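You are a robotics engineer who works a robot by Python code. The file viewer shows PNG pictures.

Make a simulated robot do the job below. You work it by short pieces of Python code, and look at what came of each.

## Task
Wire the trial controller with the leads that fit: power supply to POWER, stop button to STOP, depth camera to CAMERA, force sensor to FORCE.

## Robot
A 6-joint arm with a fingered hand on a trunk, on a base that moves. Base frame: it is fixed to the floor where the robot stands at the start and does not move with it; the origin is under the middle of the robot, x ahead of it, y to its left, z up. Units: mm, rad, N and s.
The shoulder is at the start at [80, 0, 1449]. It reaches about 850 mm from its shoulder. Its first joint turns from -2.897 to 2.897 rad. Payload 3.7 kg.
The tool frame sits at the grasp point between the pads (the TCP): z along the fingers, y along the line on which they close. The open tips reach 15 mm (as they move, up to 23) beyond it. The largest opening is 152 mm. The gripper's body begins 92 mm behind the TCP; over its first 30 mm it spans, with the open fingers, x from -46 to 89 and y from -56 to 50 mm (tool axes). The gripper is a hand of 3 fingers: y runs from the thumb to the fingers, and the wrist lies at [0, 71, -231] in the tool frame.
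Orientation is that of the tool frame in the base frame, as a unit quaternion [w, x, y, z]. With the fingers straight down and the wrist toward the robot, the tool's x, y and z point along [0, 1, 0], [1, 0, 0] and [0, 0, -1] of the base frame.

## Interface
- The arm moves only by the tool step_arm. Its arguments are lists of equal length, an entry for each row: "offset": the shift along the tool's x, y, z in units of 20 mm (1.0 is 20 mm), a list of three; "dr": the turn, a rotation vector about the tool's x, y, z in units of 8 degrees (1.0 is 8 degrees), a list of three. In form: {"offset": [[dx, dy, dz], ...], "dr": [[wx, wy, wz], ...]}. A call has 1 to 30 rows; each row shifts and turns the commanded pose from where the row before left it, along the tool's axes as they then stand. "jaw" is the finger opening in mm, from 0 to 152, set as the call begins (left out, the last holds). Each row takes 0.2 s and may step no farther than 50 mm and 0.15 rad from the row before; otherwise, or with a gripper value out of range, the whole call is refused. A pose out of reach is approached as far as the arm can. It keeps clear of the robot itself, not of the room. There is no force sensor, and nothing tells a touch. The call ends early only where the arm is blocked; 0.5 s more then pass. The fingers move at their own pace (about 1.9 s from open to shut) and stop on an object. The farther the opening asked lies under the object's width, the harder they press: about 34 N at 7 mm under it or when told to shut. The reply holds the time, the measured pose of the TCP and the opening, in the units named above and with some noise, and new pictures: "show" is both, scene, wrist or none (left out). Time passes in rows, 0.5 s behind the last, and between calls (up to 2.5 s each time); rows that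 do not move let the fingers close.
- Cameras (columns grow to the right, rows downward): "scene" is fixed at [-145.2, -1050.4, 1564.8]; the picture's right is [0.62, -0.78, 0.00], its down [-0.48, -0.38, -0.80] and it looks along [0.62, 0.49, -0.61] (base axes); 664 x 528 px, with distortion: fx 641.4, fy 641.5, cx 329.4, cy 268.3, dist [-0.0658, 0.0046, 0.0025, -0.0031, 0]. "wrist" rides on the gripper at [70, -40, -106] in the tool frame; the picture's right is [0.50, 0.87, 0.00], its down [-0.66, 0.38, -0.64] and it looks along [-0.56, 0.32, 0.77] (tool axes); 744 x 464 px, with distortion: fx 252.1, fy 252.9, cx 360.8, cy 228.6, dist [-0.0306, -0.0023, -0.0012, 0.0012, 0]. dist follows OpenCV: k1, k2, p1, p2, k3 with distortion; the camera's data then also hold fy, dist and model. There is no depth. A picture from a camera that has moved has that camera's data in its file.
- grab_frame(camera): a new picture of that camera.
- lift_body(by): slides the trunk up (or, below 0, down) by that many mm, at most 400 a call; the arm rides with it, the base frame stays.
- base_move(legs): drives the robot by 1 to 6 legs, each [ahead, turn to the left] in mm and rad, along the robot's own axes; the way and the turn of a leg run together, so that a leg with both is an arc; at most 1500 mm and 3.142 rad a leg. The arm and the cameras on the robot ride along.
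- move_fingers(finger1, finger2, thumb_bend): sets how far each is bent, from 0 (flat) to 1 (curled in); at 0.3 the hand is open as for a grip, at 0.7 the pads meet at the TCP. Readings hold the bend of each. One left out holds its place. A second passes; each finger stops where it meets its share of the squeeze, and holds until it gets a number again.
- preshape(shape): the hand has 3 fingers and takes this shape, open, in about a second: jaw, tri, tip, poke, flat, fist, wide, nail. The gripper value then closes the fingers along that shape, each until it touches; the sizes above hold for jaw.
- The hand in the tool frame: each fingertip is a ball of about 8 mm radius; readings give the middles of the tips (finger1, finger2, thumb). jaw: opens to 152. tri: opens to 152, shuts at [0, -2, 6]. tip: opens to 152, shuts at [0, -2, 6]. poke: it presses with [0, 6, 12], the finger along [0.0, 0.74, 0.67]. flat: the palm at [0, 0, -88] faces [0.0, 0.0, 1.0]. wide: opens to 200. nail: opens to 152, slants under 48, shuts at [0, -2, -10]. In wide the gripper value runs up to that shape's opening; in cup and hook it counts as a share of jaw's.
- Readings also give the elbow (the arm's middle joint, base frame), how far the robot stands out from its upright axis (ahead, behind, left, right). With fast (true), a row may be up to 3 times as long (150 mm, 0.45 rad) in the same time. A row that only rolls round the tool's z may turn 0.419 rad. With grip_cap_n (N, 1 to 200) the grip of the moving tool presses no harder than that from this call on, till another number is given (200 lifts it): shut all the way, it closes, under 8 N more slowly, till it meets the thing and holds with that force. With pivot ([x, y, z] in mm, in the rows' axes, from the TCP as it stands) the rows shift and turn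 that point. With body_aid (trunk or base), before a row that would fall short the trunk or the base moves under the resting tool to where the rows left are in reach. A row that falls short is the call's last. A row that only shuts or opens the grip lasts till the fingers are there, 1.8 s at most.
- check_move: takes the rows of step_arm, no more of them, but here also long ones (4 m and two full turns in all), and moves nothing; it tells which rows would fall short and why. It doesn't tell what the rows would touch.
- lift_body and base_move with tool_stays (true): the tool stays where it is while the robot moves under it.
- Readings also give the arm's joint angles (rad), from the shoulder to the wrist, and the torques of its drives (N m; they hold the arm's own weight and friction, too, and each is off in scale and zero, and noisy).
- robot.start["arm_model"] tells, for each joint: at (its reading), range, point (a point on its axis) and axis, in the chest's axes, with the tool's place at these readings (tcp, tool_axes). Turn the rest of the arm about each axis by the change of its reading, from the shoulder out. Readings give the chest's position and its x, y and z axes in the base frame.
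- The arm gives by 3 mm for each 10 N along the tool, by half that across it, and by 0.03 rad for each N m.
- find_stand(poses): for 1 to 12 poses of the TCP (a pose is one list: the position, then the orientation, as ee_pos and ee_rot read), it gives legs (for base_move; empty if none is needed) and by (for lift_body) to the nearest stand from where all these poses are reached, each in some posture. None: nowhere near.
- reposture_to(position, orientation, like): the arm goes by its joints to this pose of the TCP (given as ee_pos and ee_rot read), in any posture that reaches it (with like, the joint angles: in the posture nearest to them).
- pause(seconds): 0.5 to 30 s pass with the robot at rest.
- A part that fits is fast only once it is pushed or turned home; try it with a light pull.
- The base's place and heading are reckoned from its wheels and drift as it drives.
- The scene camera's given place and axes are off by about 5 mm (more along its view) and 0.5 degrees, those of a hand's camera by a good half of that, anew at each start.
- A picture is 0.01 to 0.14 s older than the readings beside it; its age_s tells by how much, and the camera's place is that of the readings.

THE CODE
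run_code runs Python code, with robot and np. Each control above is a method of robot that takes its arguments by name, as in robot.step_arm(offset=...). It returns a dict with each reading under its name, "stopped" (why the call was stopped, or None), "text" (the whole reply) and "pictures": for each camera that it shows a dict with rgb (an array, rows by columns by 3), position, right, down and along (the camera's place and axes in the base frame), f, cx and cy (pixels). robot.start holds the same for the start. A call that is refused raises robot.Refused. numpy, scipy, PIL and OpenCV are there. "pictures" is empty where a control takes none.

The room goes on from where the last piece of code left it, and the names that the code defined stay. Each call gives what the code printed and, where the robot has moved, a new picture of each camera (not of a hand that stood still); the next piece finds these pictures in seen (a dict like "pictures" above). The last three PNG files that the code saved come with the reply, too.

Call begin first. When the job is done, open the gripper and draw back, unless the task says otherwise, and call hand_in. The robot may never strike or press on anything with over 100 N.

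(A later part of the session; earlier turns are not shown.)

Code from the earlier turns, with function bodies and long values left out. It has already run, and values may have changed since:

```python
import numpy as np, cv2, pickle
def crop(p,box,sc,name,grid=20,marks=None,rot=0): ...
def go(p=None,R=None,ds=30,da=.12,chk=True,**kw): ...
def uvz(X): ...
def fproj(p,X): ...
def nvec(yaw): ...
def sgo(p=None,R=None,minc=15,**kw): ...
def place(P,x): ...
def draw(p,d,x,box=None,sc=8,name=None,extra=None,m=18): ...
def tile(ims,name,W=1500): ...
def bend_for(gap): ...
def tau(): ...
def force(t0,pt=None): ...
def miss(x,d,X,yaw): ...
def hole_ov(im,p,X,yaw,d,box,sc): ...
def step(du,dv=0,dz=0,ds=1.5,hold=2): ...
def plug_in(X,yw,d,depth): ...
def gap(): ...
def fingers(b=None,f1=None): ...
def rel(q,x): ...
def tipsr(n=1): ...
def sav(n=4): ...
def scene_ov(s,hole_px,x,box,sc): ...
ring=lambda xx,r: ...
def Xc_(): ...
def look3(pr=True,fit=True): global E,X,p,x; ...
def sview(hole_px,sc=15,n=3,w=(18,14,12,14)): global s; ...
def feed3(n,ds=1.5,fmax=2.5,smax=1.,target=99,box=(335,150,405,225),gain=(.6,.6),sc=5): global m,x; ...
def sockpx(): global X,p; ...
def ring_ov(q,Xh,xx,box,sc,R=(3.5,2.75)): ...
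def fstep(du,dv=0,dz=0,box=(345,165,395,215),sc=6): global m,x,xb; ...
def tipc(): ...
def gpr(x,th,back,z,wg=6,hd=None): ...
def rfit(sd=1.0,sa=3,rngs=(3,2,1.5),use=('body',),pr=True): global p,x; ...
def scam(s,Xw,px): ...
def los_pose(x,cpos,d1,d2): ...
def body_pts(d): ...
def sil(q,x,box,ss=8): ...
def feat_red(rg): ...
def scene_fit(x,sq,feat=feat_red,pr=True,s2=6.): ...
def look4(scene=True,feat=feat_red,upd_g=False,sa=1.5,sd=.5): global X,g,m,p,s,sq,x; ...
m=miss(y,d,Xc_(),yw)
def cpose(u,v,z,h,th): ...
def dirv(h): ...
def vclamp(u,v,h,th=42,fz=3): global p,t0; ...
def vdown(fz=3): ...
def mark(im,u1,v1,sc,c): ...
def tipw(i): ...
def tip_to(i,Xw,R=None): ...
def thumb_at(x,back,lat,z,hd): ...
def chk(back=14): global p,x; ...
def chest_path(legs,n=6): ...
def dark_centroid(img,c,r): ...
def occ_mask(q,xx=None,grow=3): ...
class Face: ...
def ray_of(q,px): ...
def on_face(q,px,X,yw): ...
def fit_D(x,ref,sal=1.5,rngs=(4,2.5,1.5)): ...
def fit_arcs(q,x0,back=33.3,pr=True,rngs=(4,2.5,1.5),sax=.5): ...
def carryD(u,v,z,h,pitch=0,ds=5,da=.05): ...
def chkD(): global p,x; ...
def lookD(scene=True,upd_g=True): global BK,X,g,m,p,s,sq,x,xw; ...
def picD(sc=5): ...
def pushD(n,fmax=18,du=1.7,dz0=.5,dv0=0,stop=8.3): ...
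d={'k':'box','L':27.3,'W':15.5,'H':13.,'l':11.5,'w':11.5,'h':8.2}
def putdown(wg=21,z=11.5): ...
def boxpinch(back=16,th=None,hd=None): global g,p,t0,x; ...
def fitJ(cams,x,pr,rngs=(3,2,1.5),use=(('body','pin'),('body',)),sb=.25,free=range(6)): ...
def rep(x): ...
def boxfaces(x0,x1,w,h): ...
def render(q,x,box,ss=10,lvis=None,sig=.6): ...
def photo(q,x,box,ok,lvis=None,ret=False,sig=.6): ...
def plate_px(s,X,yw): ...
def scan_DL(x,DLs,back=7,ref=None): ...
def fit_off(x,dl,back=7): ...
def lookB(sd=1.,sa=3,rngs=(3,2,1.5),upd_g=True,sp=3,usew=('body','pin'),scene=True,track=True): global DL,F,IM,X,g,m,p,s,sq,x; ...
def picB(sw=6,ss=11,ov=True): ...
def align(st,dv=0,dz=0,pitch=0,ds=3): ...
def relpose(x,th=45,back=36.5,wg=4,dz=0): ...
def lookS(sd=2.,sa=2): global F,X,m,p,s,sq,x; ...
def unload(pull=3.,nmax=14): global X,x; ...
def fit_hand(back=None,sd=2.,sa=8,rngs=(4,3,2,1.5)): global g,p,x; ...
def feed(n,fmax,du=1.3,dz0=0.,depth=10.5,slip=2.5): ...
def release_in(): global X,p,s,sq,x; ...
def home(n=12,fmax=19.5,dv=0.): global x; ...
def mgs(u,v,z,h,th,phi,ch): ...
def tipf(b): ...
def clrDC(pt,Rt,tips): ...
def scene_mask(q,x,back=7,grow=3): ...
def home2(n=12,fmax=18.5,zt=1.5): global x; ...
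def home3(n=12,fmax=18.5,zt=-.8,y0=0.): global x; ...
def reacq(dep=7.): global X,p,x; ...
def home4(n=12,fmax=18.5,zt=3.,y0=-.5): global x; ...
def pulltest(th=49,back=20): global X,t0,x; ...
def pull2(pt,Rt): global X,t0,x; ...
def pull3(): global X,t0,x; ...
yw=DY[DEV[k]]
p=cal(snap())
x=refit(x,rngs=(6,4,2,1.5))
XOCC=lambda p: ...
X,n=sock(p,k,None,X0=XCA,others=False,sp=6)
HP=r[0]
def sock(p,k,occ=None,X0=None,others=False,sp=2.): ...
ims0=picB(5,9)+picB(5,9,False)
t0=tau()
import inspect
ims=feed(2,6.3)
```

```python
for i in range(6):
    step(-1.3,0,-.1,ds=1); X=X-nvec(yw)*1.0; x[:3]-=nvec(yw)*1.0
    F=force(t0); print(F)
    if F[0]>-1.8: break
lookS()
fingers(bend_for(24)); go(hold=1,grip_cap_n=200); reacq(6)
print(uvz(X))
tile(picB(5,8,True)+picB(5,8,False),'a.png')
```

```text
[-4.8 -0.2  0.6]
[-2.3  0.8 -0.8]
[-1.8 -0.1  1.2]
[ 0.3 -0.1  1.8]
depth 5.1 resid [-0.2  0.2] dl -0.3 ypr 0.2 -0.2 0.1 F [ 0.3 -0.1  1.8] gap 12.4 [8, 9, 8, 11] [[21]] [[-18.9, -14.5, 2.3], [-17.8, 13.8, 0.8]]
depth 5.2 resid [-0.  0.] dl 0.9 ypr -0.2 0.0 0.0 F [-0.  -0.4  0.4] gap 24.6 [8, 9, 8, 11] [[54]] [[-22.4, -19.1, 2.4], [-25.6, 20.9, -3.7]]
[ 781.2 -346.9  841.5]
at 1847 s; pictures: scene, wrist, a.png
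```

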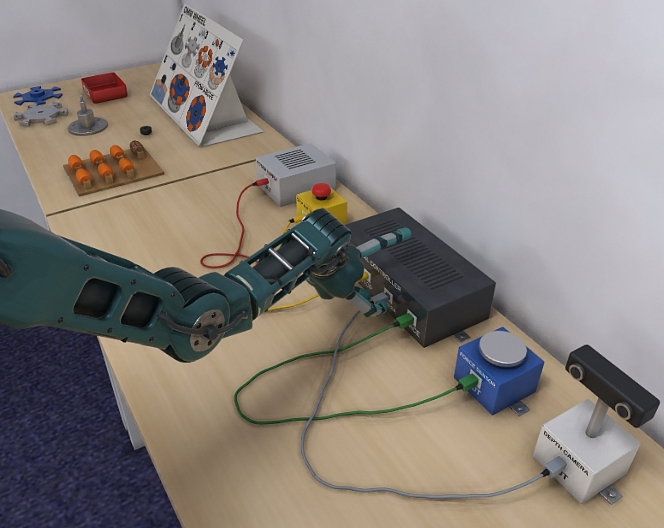

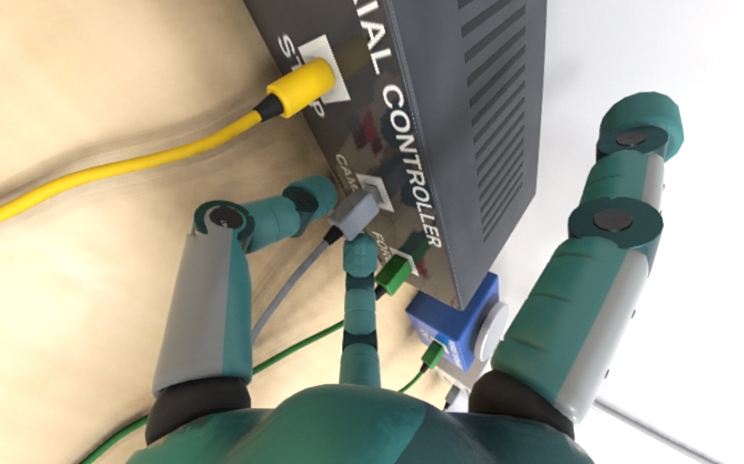

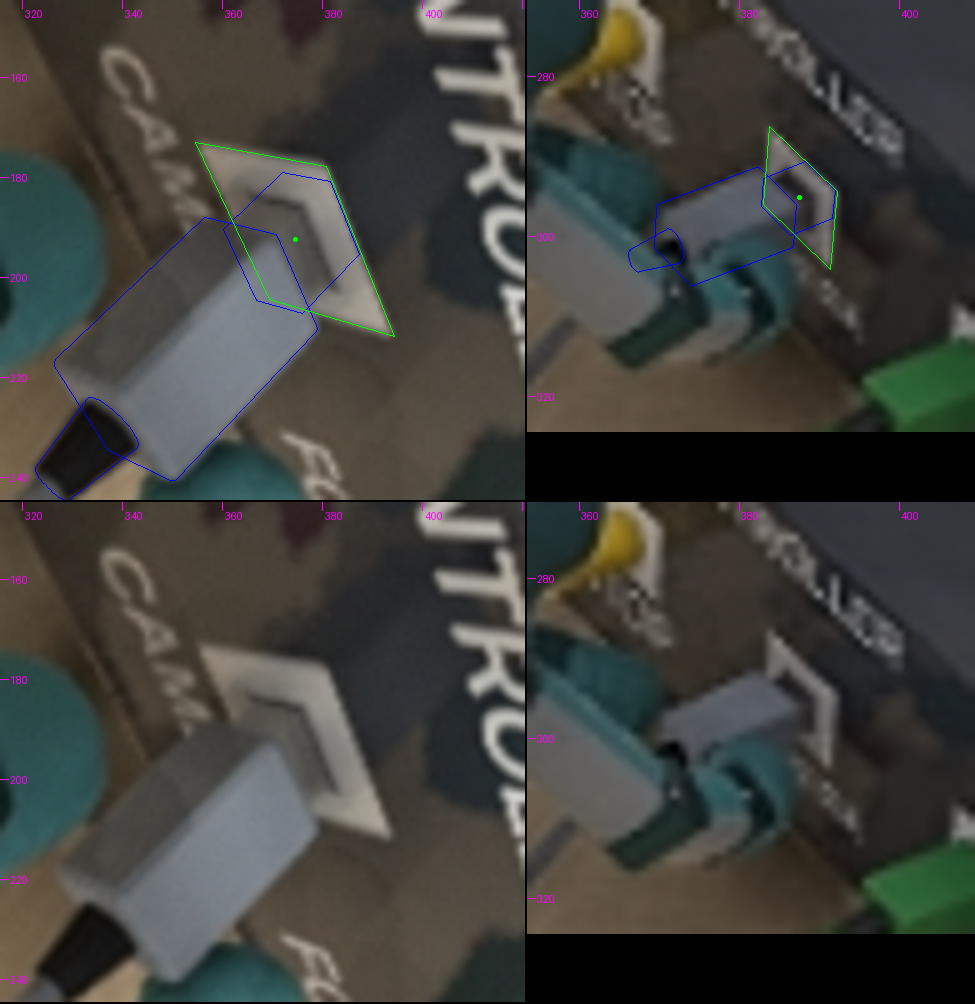

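```python
pt,Rt=relpose(x,th=45,back=41,wg=1,dz=7)
sgo(pt,Rt,ds=4,da=.05,minc=3,hold=2)
X=X; reacq(5.2)
fingers(.66); lookS()
tile(picB(5,8,True)+picB(5,8,False),'a.png')
```

```text
depth 5.6 resid [ 0. -0.] dl 1.6 ypr 0.9 -0.0 -0.2 F [-1.7 -0.7  2.2] gap 24.6 [7, 9, 7, 19] [[66]] [[-46.5, -18.8, 2.0], [-46.2, 21.8, 1.2]]
depth 5.7 resid [ 0.1 -0. ] dl 1.9 ypr 1.1 -0.0 -0.1 F [-1.8 -0.9  2.5] gap 11.3 [7, 8, 7, 12] [[62]] [[-43.9, -12.2, 4.7], [-43.0, 15.1, 4.5]]
at 1850 s; pictures: scene, wrist, a.png
```

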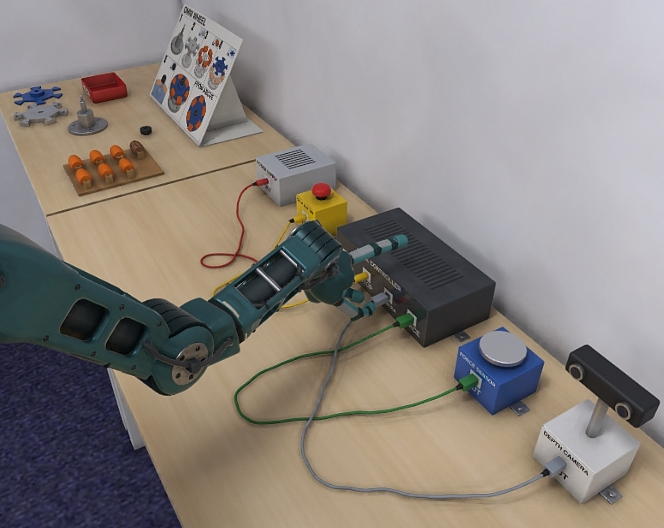

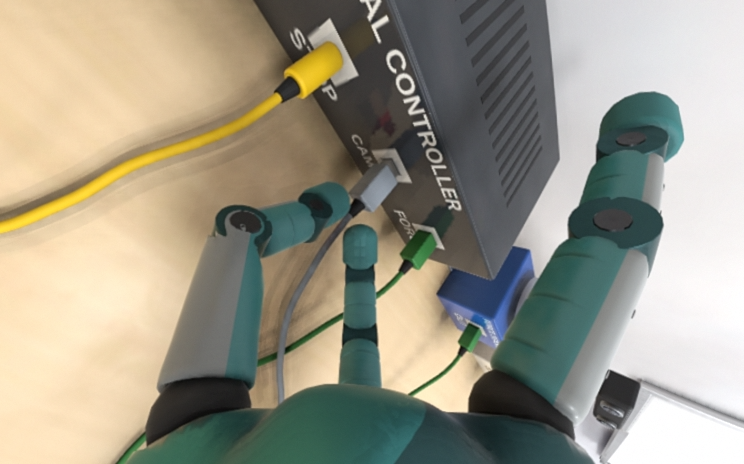

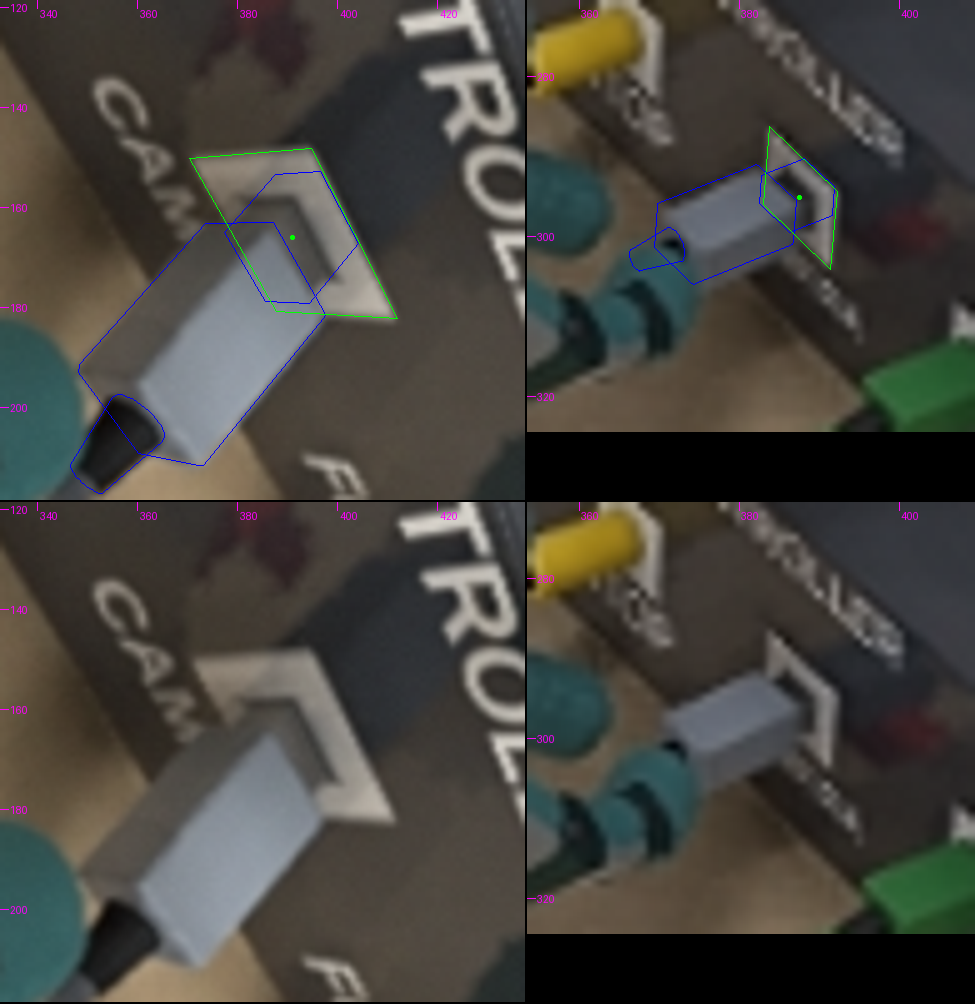

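```python
step(0,-.7,0); t0=tau()
fingers(.703); lookS()
tile(picB(5,8,True)+picB(5,8,False),'a.png')
```

```text
depth 5.6 resid [-0.1  0. ] dl 2.1 ypr 0.6 -0.1 0.3 F [-1.  -0.4  1.2] gap 0.8 [7, 9, 7, 19] [[58]] [[-39.5, -8.8, 6.6], [-40.7, 7.9, 6.6]]
at 1852 s; pictures: scene, wrist, a.png
```

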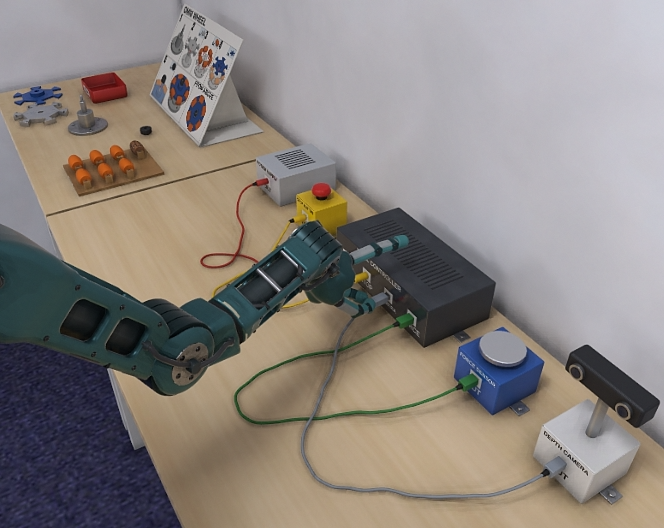

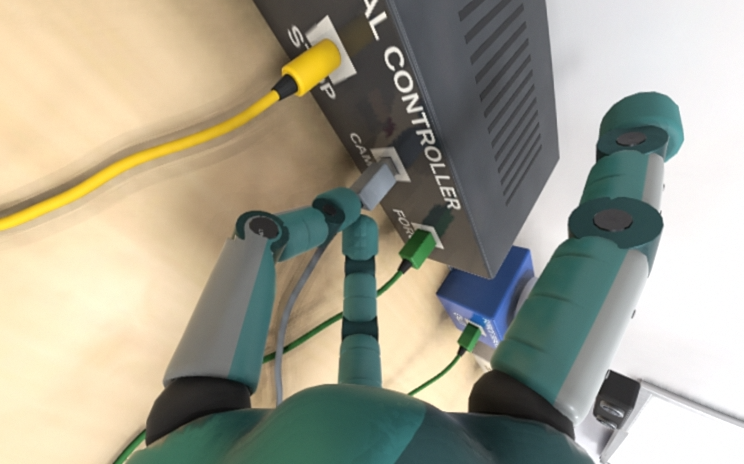

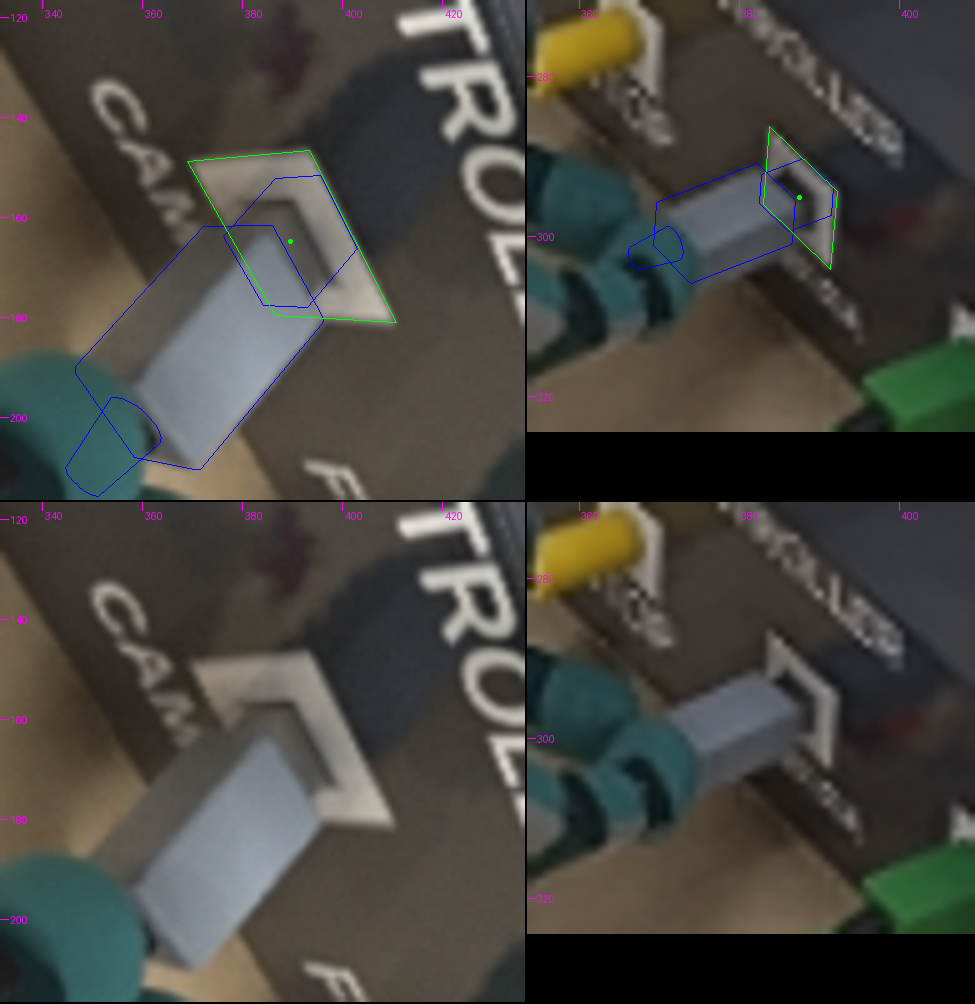

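```python
t0=tau()
step(.8,0,-1.5,ds=1); lookS()
step(1.2,0,-1.2,ds=1); lookS()
step(1.2,0,-.4,ds=1); lookS()
tile(picB(5,8,True)+picB(5,8,False),'a.png')
```

```text
depth 5.6 resid [-0.  0.] dl 1.7 ypr 0.4 -0.0 0.0 F [-0.6 -0.3  0.7] gap 0.8 [7, 9, 7, 19] [[58]] [[-38.6, -9.5, 5.1], [-39.8, 7.2, 5.2]]
depth 6.0 resid [ 0.1 -0. ] dl 2.5 ypr -0.0 0.2 0.0 F [ 2.1  0.8 -2.5] gap 0.8 [8, 8, 6, 12] [[59]] [[-37.2, -9.8, 4.0], [-38.6, 6.9, 4.1]]
depth 5.7 resid [ 0.1 -0.1] dl 2.5 ypr -1.1 0.6 0.1 F [ 1.1  0.4 -1.2] gap -2.1 [8, 9, 6, 12] [[50]] [[-37.6, -8.8, 4.2], [-36.2, 5.0, 4.6]]
at 1855 s; pictures: scene, wrist, a.png
```

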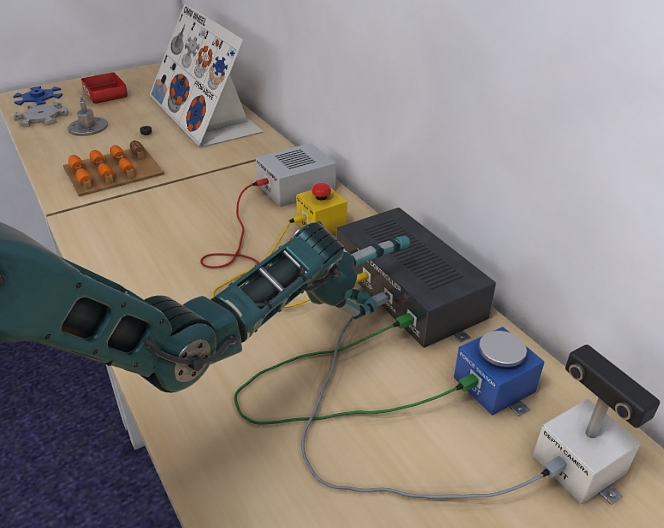

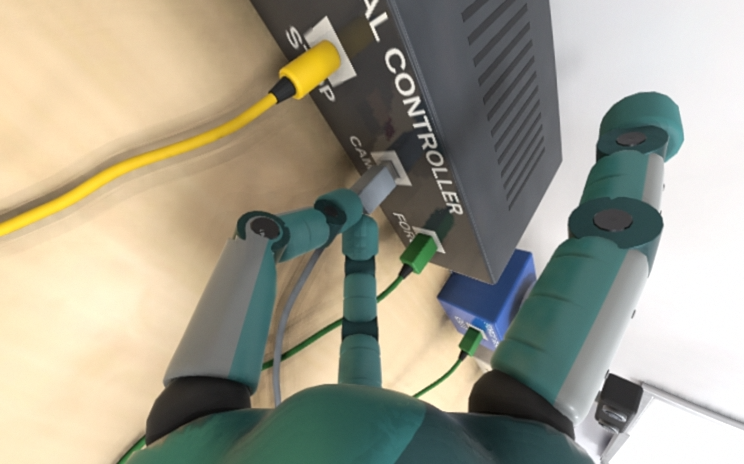

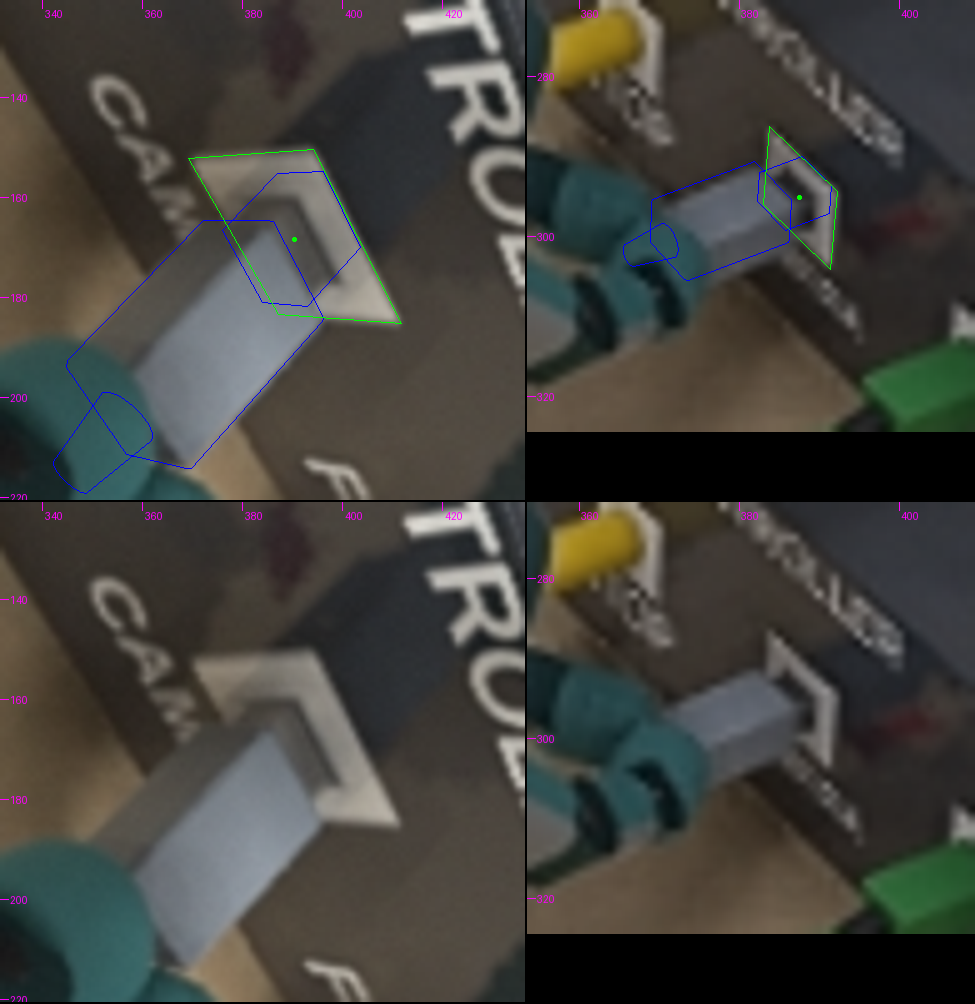

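```python
t0=tau(); F=force(t0)
ims=home4(5,14.,y0=-.2)
tile(ims[-4:]+picB(3.5,6,True),'a.png')
```

```text
depth 5.9 resid [ 0.1 -0.1] dl 3.0 ypr -1.6 1.2 0.1 F [-1.7 -0.7 -0.6] gap -3.6 [8, 9, 6, 12] [[49]] [[-34.8, -9.2, 3.7], [-35.9, 3.1, 4.7]]
depth 6.0 resid [-0.  0.] dl 3.6 ypr -1.6 1.5 -0.1 F [-2.1 -0.3  2.3] gap 1.7 [7, 9, 6, 13] [[56]] [[-35.7, -11.4, 4.8], [-33.9, 6.2, 3.2]]
depth 5.7 resid [-0.  0.] dl 2.4 ypr -1.7 0.8 0.1 F [-2.5  0.1 -0.5] gap -1.4 [7, 9, 6, 13] [[49]] [[-34.7, -11.5, 4.2], [-34.0, 3.2, 4.0]]
depth 5.9 resid [ 0. -0.] dl 3.5 ypr -1.0 1.1 -0.1 F [-5.2  1.4  0.7] gap -0.2 [7, 9, 6, 13] [[50]] [[-33.7, -11.8, 3.0], [-33.7, 4.0, 3.3]]
depth 5.6 resid [-0.  0.] dl 3.1 ypr -1.2 1.1 -0.0 F [-6.5 -0.2  0.9] gap -1.9 [7, 10, 6, 13] [[51]] [[-33.6, -10.5, 2.9], [-33.4, 3.6, 3.4]]
at 1861 s; pictures: scene, wrist, a.png
```

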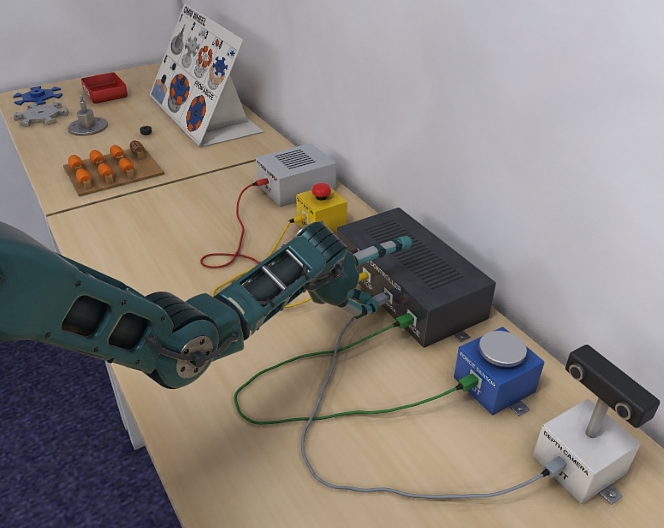

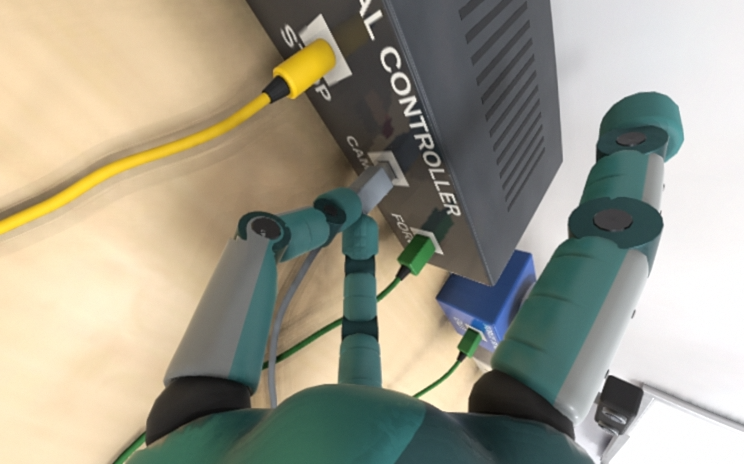

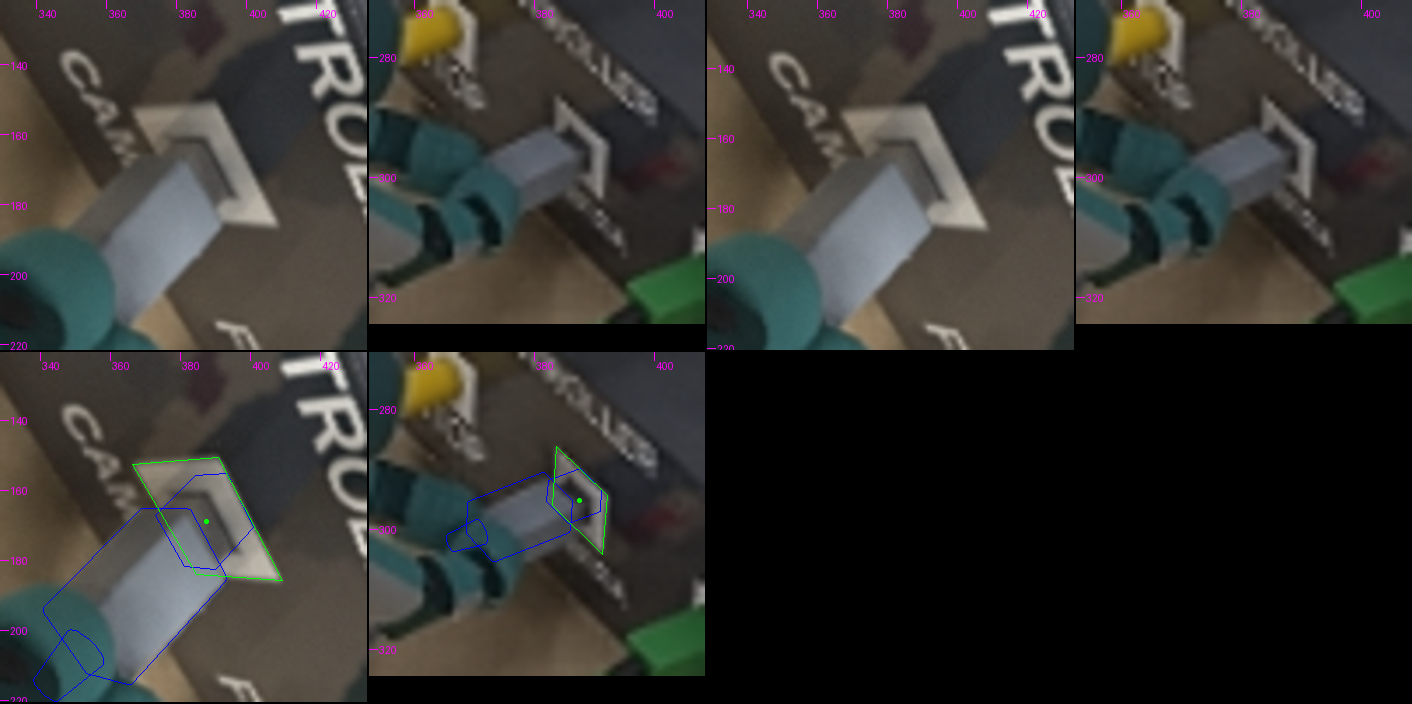

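```python
def tipsS():
    xs=plug_in(X,yw,d,11.5); return rel(p,xs)
print(tipsS(), uvz(X), uvz(Xc_()))
reacq(6.)
print(tipsS())
tile(picB(5,8,True)+picB(5,8,False),'a.png')
```

```text
[[-41.4, -8.2, 4.4], [-41.0, 5.9, 4.8]] [ 786.2 -347.3  840.1] [ 785.8 -346.9  840.8]
depth 5.4 resid [-0.  0.] dl 0.9 ypr -1.6 0.6 0.1 F [-6.5 -0.2  0.9] gap -1.9 [8, 10, 6, 17] [[48]] [[-34.6, -9.7, 4.2], [-34.6, 4.4, 4.6]]
[[-41.4, -8.1, 4.4], [-41.0, 6.0, 4.8]]
at 1861 s; pictures: a.png
```

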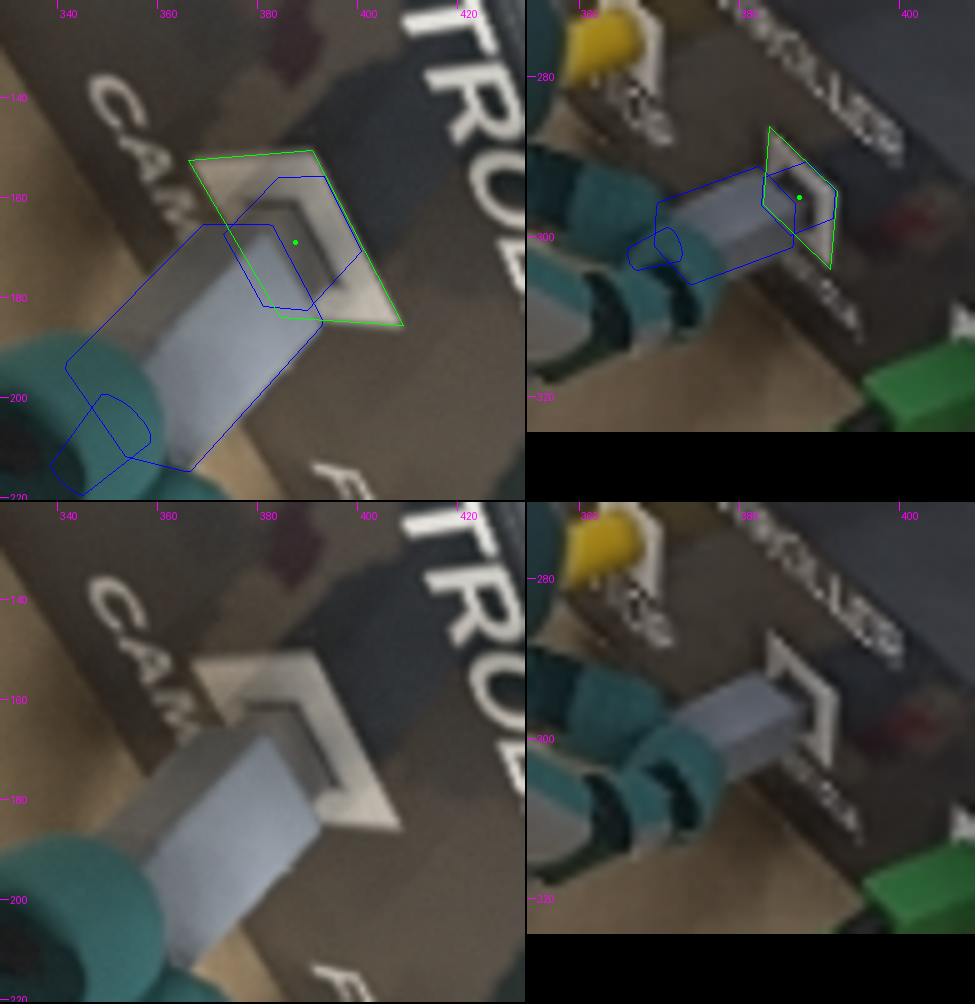

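```python
def home5(n=6,fmax=17.,zt=3.6,yt=-.5):
    global x,X
    ims=[]
    for i in range(n):
        r_=np.array(tipsS()).mean(0)
        step(1.5,np.clip((yt-r_[1])*.2+F[1]*.08,-.4,.4),np.clip(.2+(zt-r_[2])*.15+np.clip(F[2]-1.5,-3,3)*.12,-.4,.5),ds=1)
        dep=m[0]+.4; X=X+nvec(yw)*.8; x=plug_in(X,yw,d,dep); lookS(sd=1.2); print('   S',tipsS()); ims+=picB(3.5,6,False)
        r_=np.array(tipsS())
        if F[0]<-fmax or gap()>8 or r_[:,2].mean()>7 or abs(m[1])>1.5 or abs(np.degrees(x[3]-yw))>4: break
    return ims
ims=home5(5,16.)
tile(ims[-6:]+picB(3.5,6,True),'a.png')
```

```text
depth 5.6 resid [-0.  0.] dl -1.1 ypr -1.9 0.4 0.2 F [-6.1  0.9 -0.1] gap 0.2 [8, 9, 6, 13] [[49]] [[-35.8, -10.0, 6.3], [-36.0, 6.2, 5.7]]
   S [[-41.5, -8.9, 5.1], [-41.2, 7.3, 4.6]]
depth 5.8 resid [-0.1  0.1] dl 0.4 ypr -2.6 0.6 0.1 F [-10.3   0.5   1.1] gap 0.0 [8, 9, 6, 13] [[47]] [[-34.6, -10.8, 4.4], [-35.2, 5.2, 4.4]]
   S [[-41.0, -8.6, 4.3], [-40.9, 7.4, 4.3]]
depth 5.6 resid [-0.2  0.1] dl -0.3 ypr -2.1 0.4 0.1 F [-11.8  -0.2   0.3] gap -0.2 [7, 9, 6, 16] [[47]] [[-34.3, -10.7, 4.6], [-35.8, 5.0, 4.9]]
   S [[-40.5, -9.3, 4.2], [-41.4, 6.5, 4.4]]
depth 5.9 resid [-0.1  0.1] dl 0.3 ypr -2.4 0.5 0.1 F [-16.3  -1.7   4.1] gap -0.2 [8, 9, 6, 13] [[49]] [[-34.3, -11.0, 4.3], [-35.9, 4.8, 4.5]]
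   S [[-40.5, -9.0, 4.1], [-41.4, 6.8, 4.3]]
at 1865 s; pictures: scene, wrist, a.png
```

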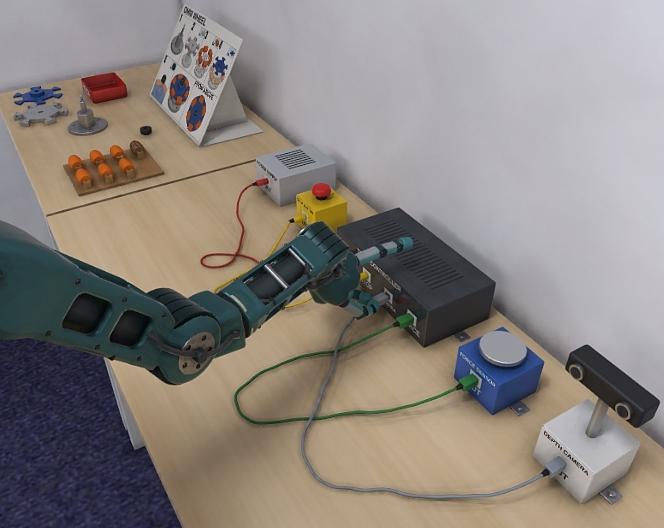

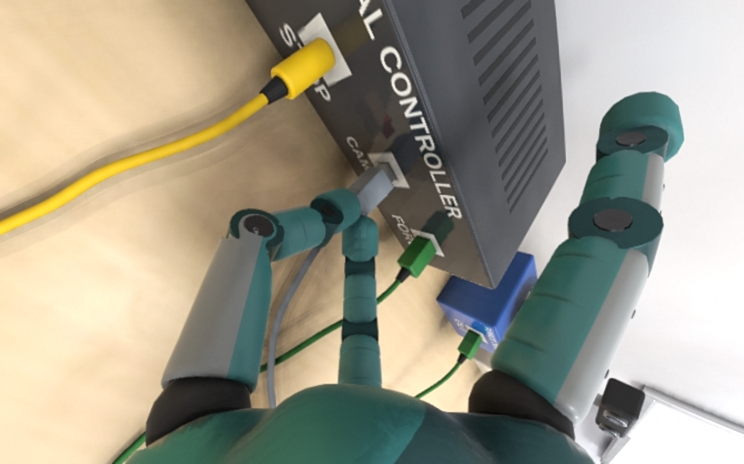

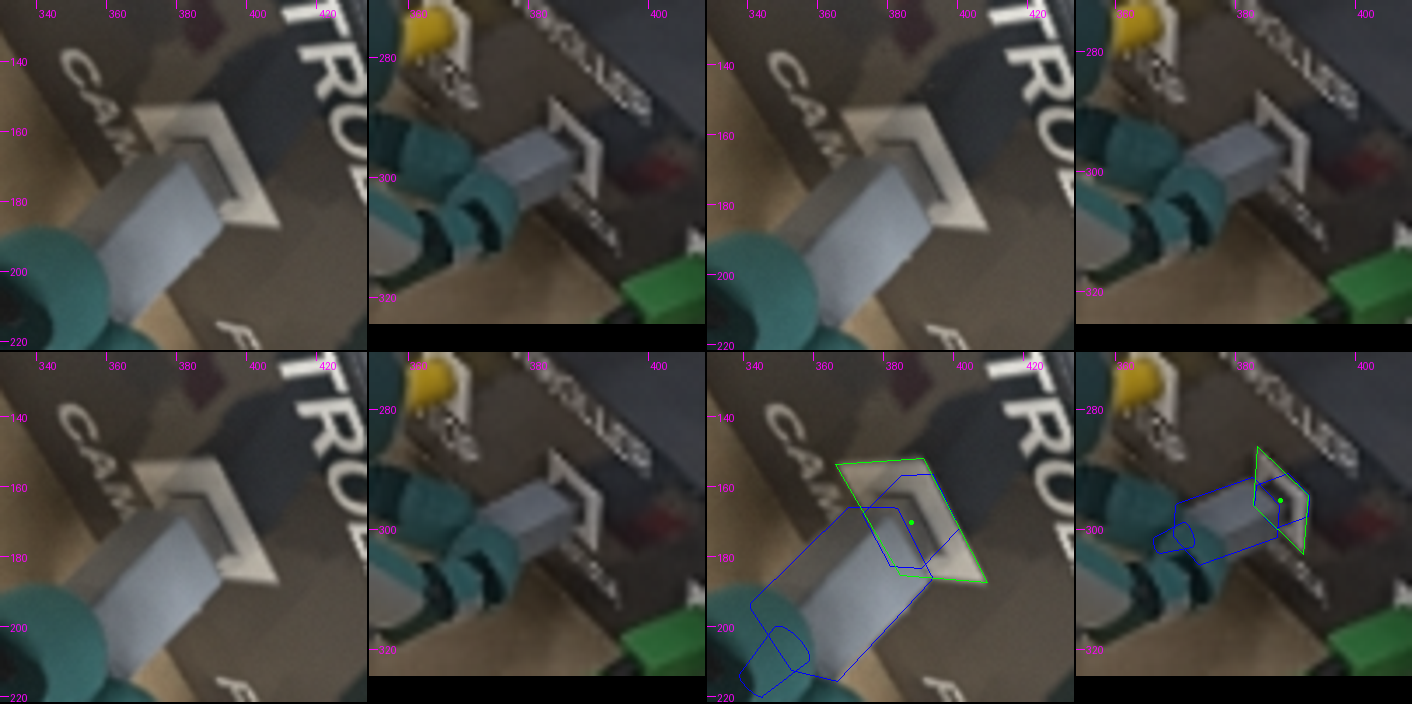

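```python
print(d)
print(force(t0),force(t0))
x0_=plug_in(X,yw,d,5.9)
c=fproj(p,np.array([x[:3],X])).mean(0); bw=[int(v) for v in (c[0]-40,c[1]-30,c[0]+35,c[1]+45)]
a1=crop(p,bw,9,None)
a2=hole_ov(draw(p,d,x0_,bw,9),p,X,yw,d,bw,9)
tile([a1,a2],'a.png')
```

```text
{'k': 'box', 'L': 27.3, 'W': 15.5, 'H': 13.0, 'l': 11.5, 'w': 11.5, 'h': 8.2}
[-16.3  -1.7   4.1] [-16.3  -1.7   4.1]
at 1865 s; pictures: a.png
```

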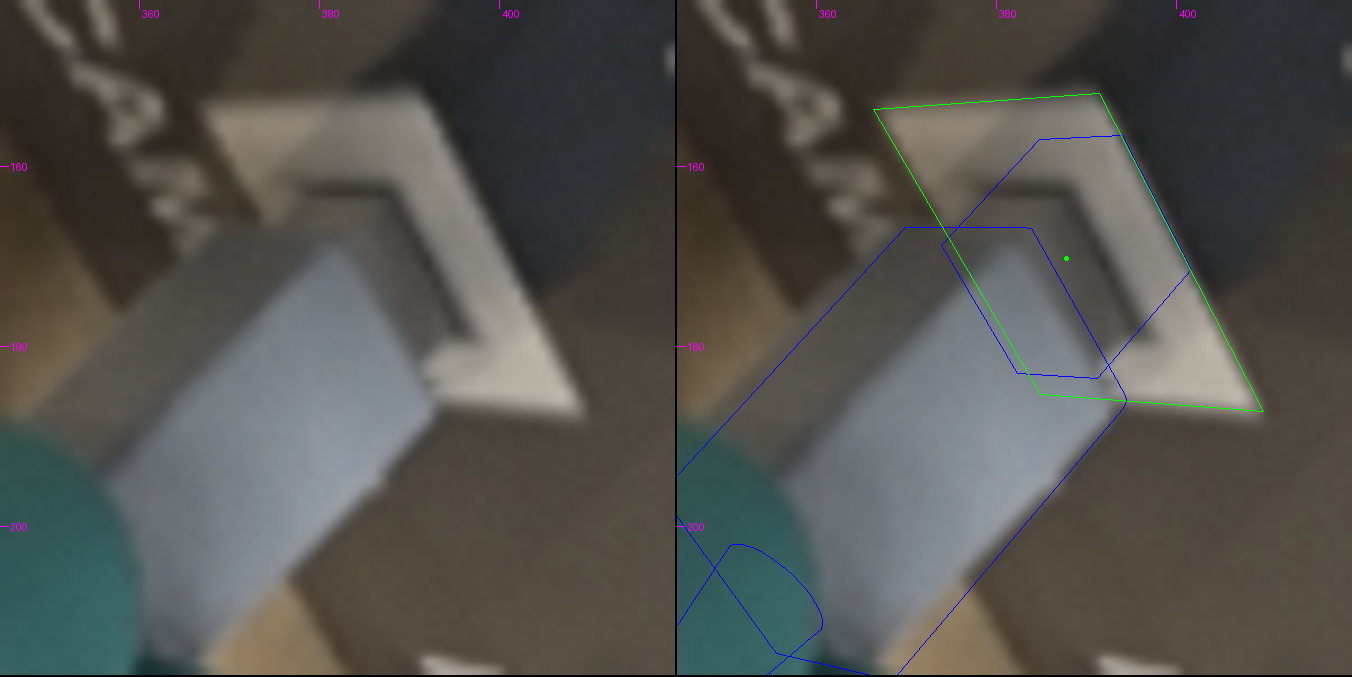

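```python
s=sav(6); sq=scam(s,Xc_(),HP)
c=fproj(sq,np.array([x[:3],X])).mean(0); bs=[int(v) for v in (c[0]-24,c[1]-14,c[0]+12,c[1]+18)]
xa=plug_in(Xc_(),yw,d,5.9)
def rot_about(xa,dy,dp):
    xb=xa.copy(); xb[3]+=np.radians(dy); xb[4]+=np.radians(dp)
    n0=place(np.array([[8.,0,0]]),xa)[0]; n1=place(np.array([[8.,0,0]]),xb)[0]; xb[:3]+=n0-n1; return xb
tile([crop(sq,bs,14,None),hole_ov(draw(sq,d,xa,bs,14),sq,Xc_(),yw,d,bs,14),draw(sq,d,rot_about(xa,-2.5,0),bs,14),draw(sq,d,rot_about(xa,0,2.5),bs,14)],'a.png')
print(place(np.array([[-27.,0,0]]),rot_about(xa,0,2.5))-place(np.array([[-27.,0,0]]),xa))
```

```text
[[ 0.031 -0.012 -1.527]]
at 1865 s; pictures: a.png
```

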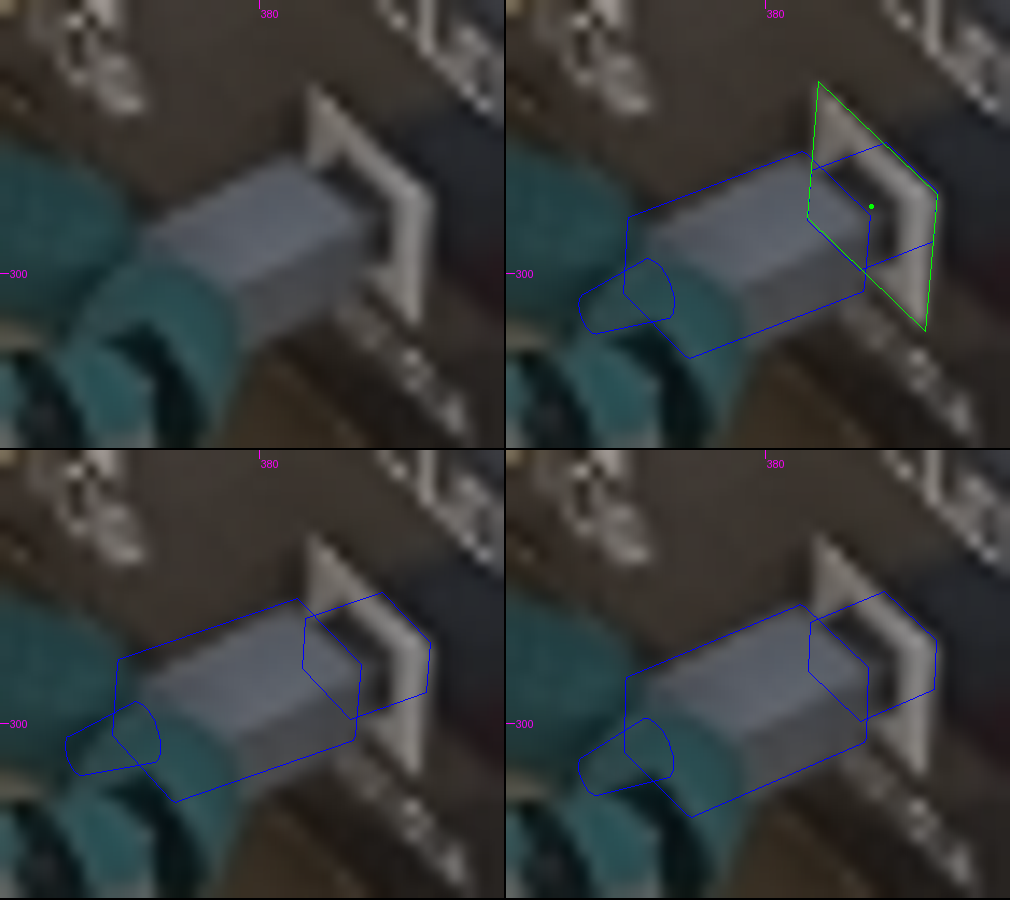

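```python
def joint(show=True):
    xg=plug_in(X,yw,d,m[0])
    xj,b,ne,r=fitJ([p,sq],xg,lambda a:np.r_[(a[:3]-xg[:3])/1.,(a[3:]-np.array([yw,0,0]))/np.radians([6,6,2])],use=(('body',),('body',)),rngs=(3,2,1.5))
    print('   joint',miss(xj,d,X,yw).round(1),'ypr',np.degrees(xj[3:]-[yw,0,0]).round(1),ne)
    return xj
joint()
ims=[]
for i in range(2):
    step(0,-.15,.8,ds=1); x=plug_in(X,yw,d,m[0]); lookS(sd=1.2); print('   S',tipsS()); joint(); ims+=picB(4,8,False)
tile(ims,'a.png')
```

```text
joint [5.8 0.2 0.6] ypr [-0.4  4.2  0.2] [[49], [17]]
depth 5.9 resid [-0.1  0.1] dl -0.2 ypr -2.1 0.5 0.2 F [-13.1  -0.6  -0.3] gap -0.2 [8, 9, 6, 13] [[47]] [[-34.6, -10.5, 5.0], [-36.0, 5.3, 5.2]]
   S [[-40.4, -9.0, 4.5], [-41.3, 6.7, 4.7]]
   joint [5.7 0.1 0.5] ypr [-0.5  3.4  0.3] [[48], [17]]
depth 7.0 resid [-0.1  0. ] dl 0.4 ypr -1.1 0.5 0.3 F [-14.   -1.2   1.5] gap -0.2 [8, 8, 5, 13] [[49]] [[-34.4, -10.1, 5.6], [-35.6, 5.7, 5.8]]
   S [[-39.3, -9.1, 5.5], [-40.2, 6.7, 5.8]]
   joint [6.9 0.2 0.4] ypr [-0.3  1.8  0.4] [[49], [17]]
at 1867 s; pictures: scene, wrist, a.png
```

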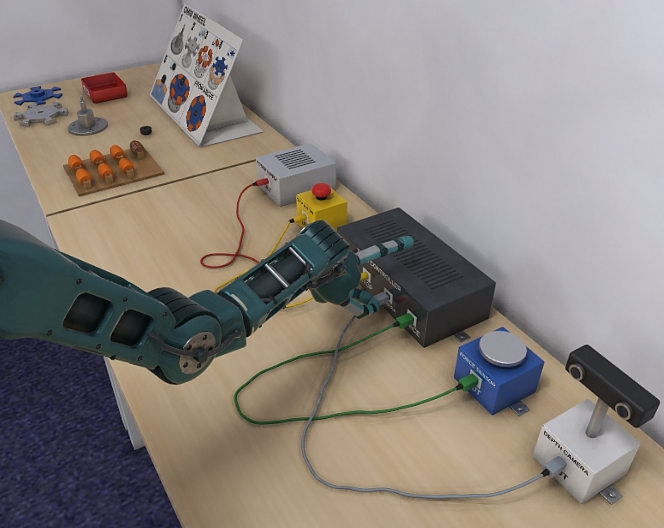

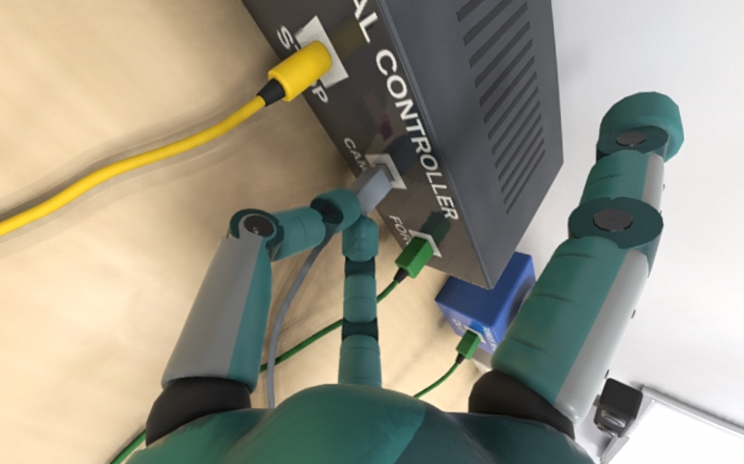

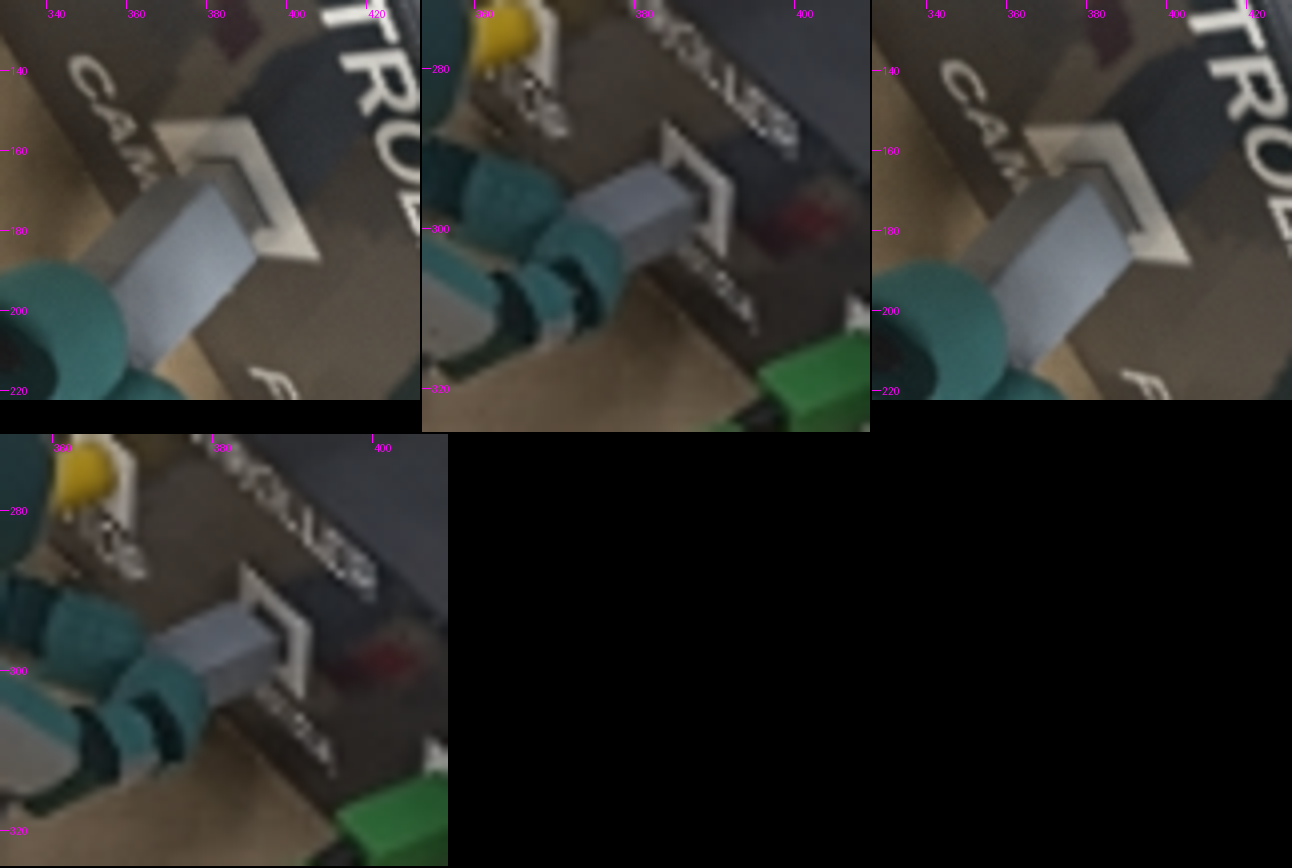

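```python
ims=[]; pj=1.8; yj=-.3
for i in range(4):
    step(1.2,np.clip(yj*.15+F[1]*.08,-.3,.3),np.clip(.2+pj*.25,-.3,.6),ds=1); X=X+nvec(yw)*.4; x=plug_in(X,yw,d,min(m[0]+1,11.4)); lookS(sd=1.8); print('   S',tipsS()); xj=joint(); ims+=picB(3.5,6,False)
    yj,pj=np.degrees(xj[3]-yw),np.degrees(xj[4])
    if F[0]<-17.5 or gap()>8 or np.array(tipsS())[:,2].mean()>8: break
tile(ims,'a.png')
```

```text
depth 11.0 resid [-0.4  0.3] dl -0.8 ypr -1.5 0.3 -0.1 F [-8.4  1.8 -0.3] gap -1.0 [7, 6, 0, 14] [[42]] [[-33.5, -10.1, 5.2], [-33.5, 4.9, 4.0]]
   S [[-33.9, -9.7, 4.7], [-33.4, 5.3, 3.5]]
   joint [10.8 -0.3  0.6] ypr [-1.1  1.3  0. ] [[40], [18]]
depth 11.4 resid [-0.5  0.3] dl -0.4 ypr -1.4 0.3 -0.3 F [-10.9   0.2   1.8] gap 0.3 [7, 6, 0, 14] [[41]] [[-32.6, -11.1, 4.3], [-33.7, 5.2, 4.7]]
   S [[-32.8, -10.6, 4.0], [-33.5, 5.7, 4.3]]
   joint [11.4 -0.4  0.4] ypr [-1.5  0.4 -0.3] [[41], [15]]
depth 11.6 resid [-0.6  0.3] dl 0.0 ypr -1.4 0.2 -0.1 F [-11.7   0.3   0.8] gap -0.1 [7, 6, 0, 14] [[43]] [[-32.3, -10.7, 4.6], [-33.3, 5.1, 4.6]]
   S [[-32.4, -10.2, 4.8], [-33.2, 5.6, 4.8]]
   joint [11.5 -0.5  0.5] ypr [-1.7  0.1 -0.1] [[43], [14]]
depth 11.5 resid [-0.4  0.2] dl -0.2 ypr -0.7 0.2 -0.1 F [-13.7   0.2   1.8] gap 0.8 [7, 6, 0, 14] [[41]] [[-33.3, -11.1, 4.9], [-32.7, 5.7, 4.4]]
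   S [[-33.4, -11.0, 4.9], [-32.5, 5.8, 4.4]]
   joint [11.5 -0.4  0.4] ypr [-1.2 -0.2 -0.1] [[41], [17]]
at 1871 s; pictures: scene, wrist, a.png
```

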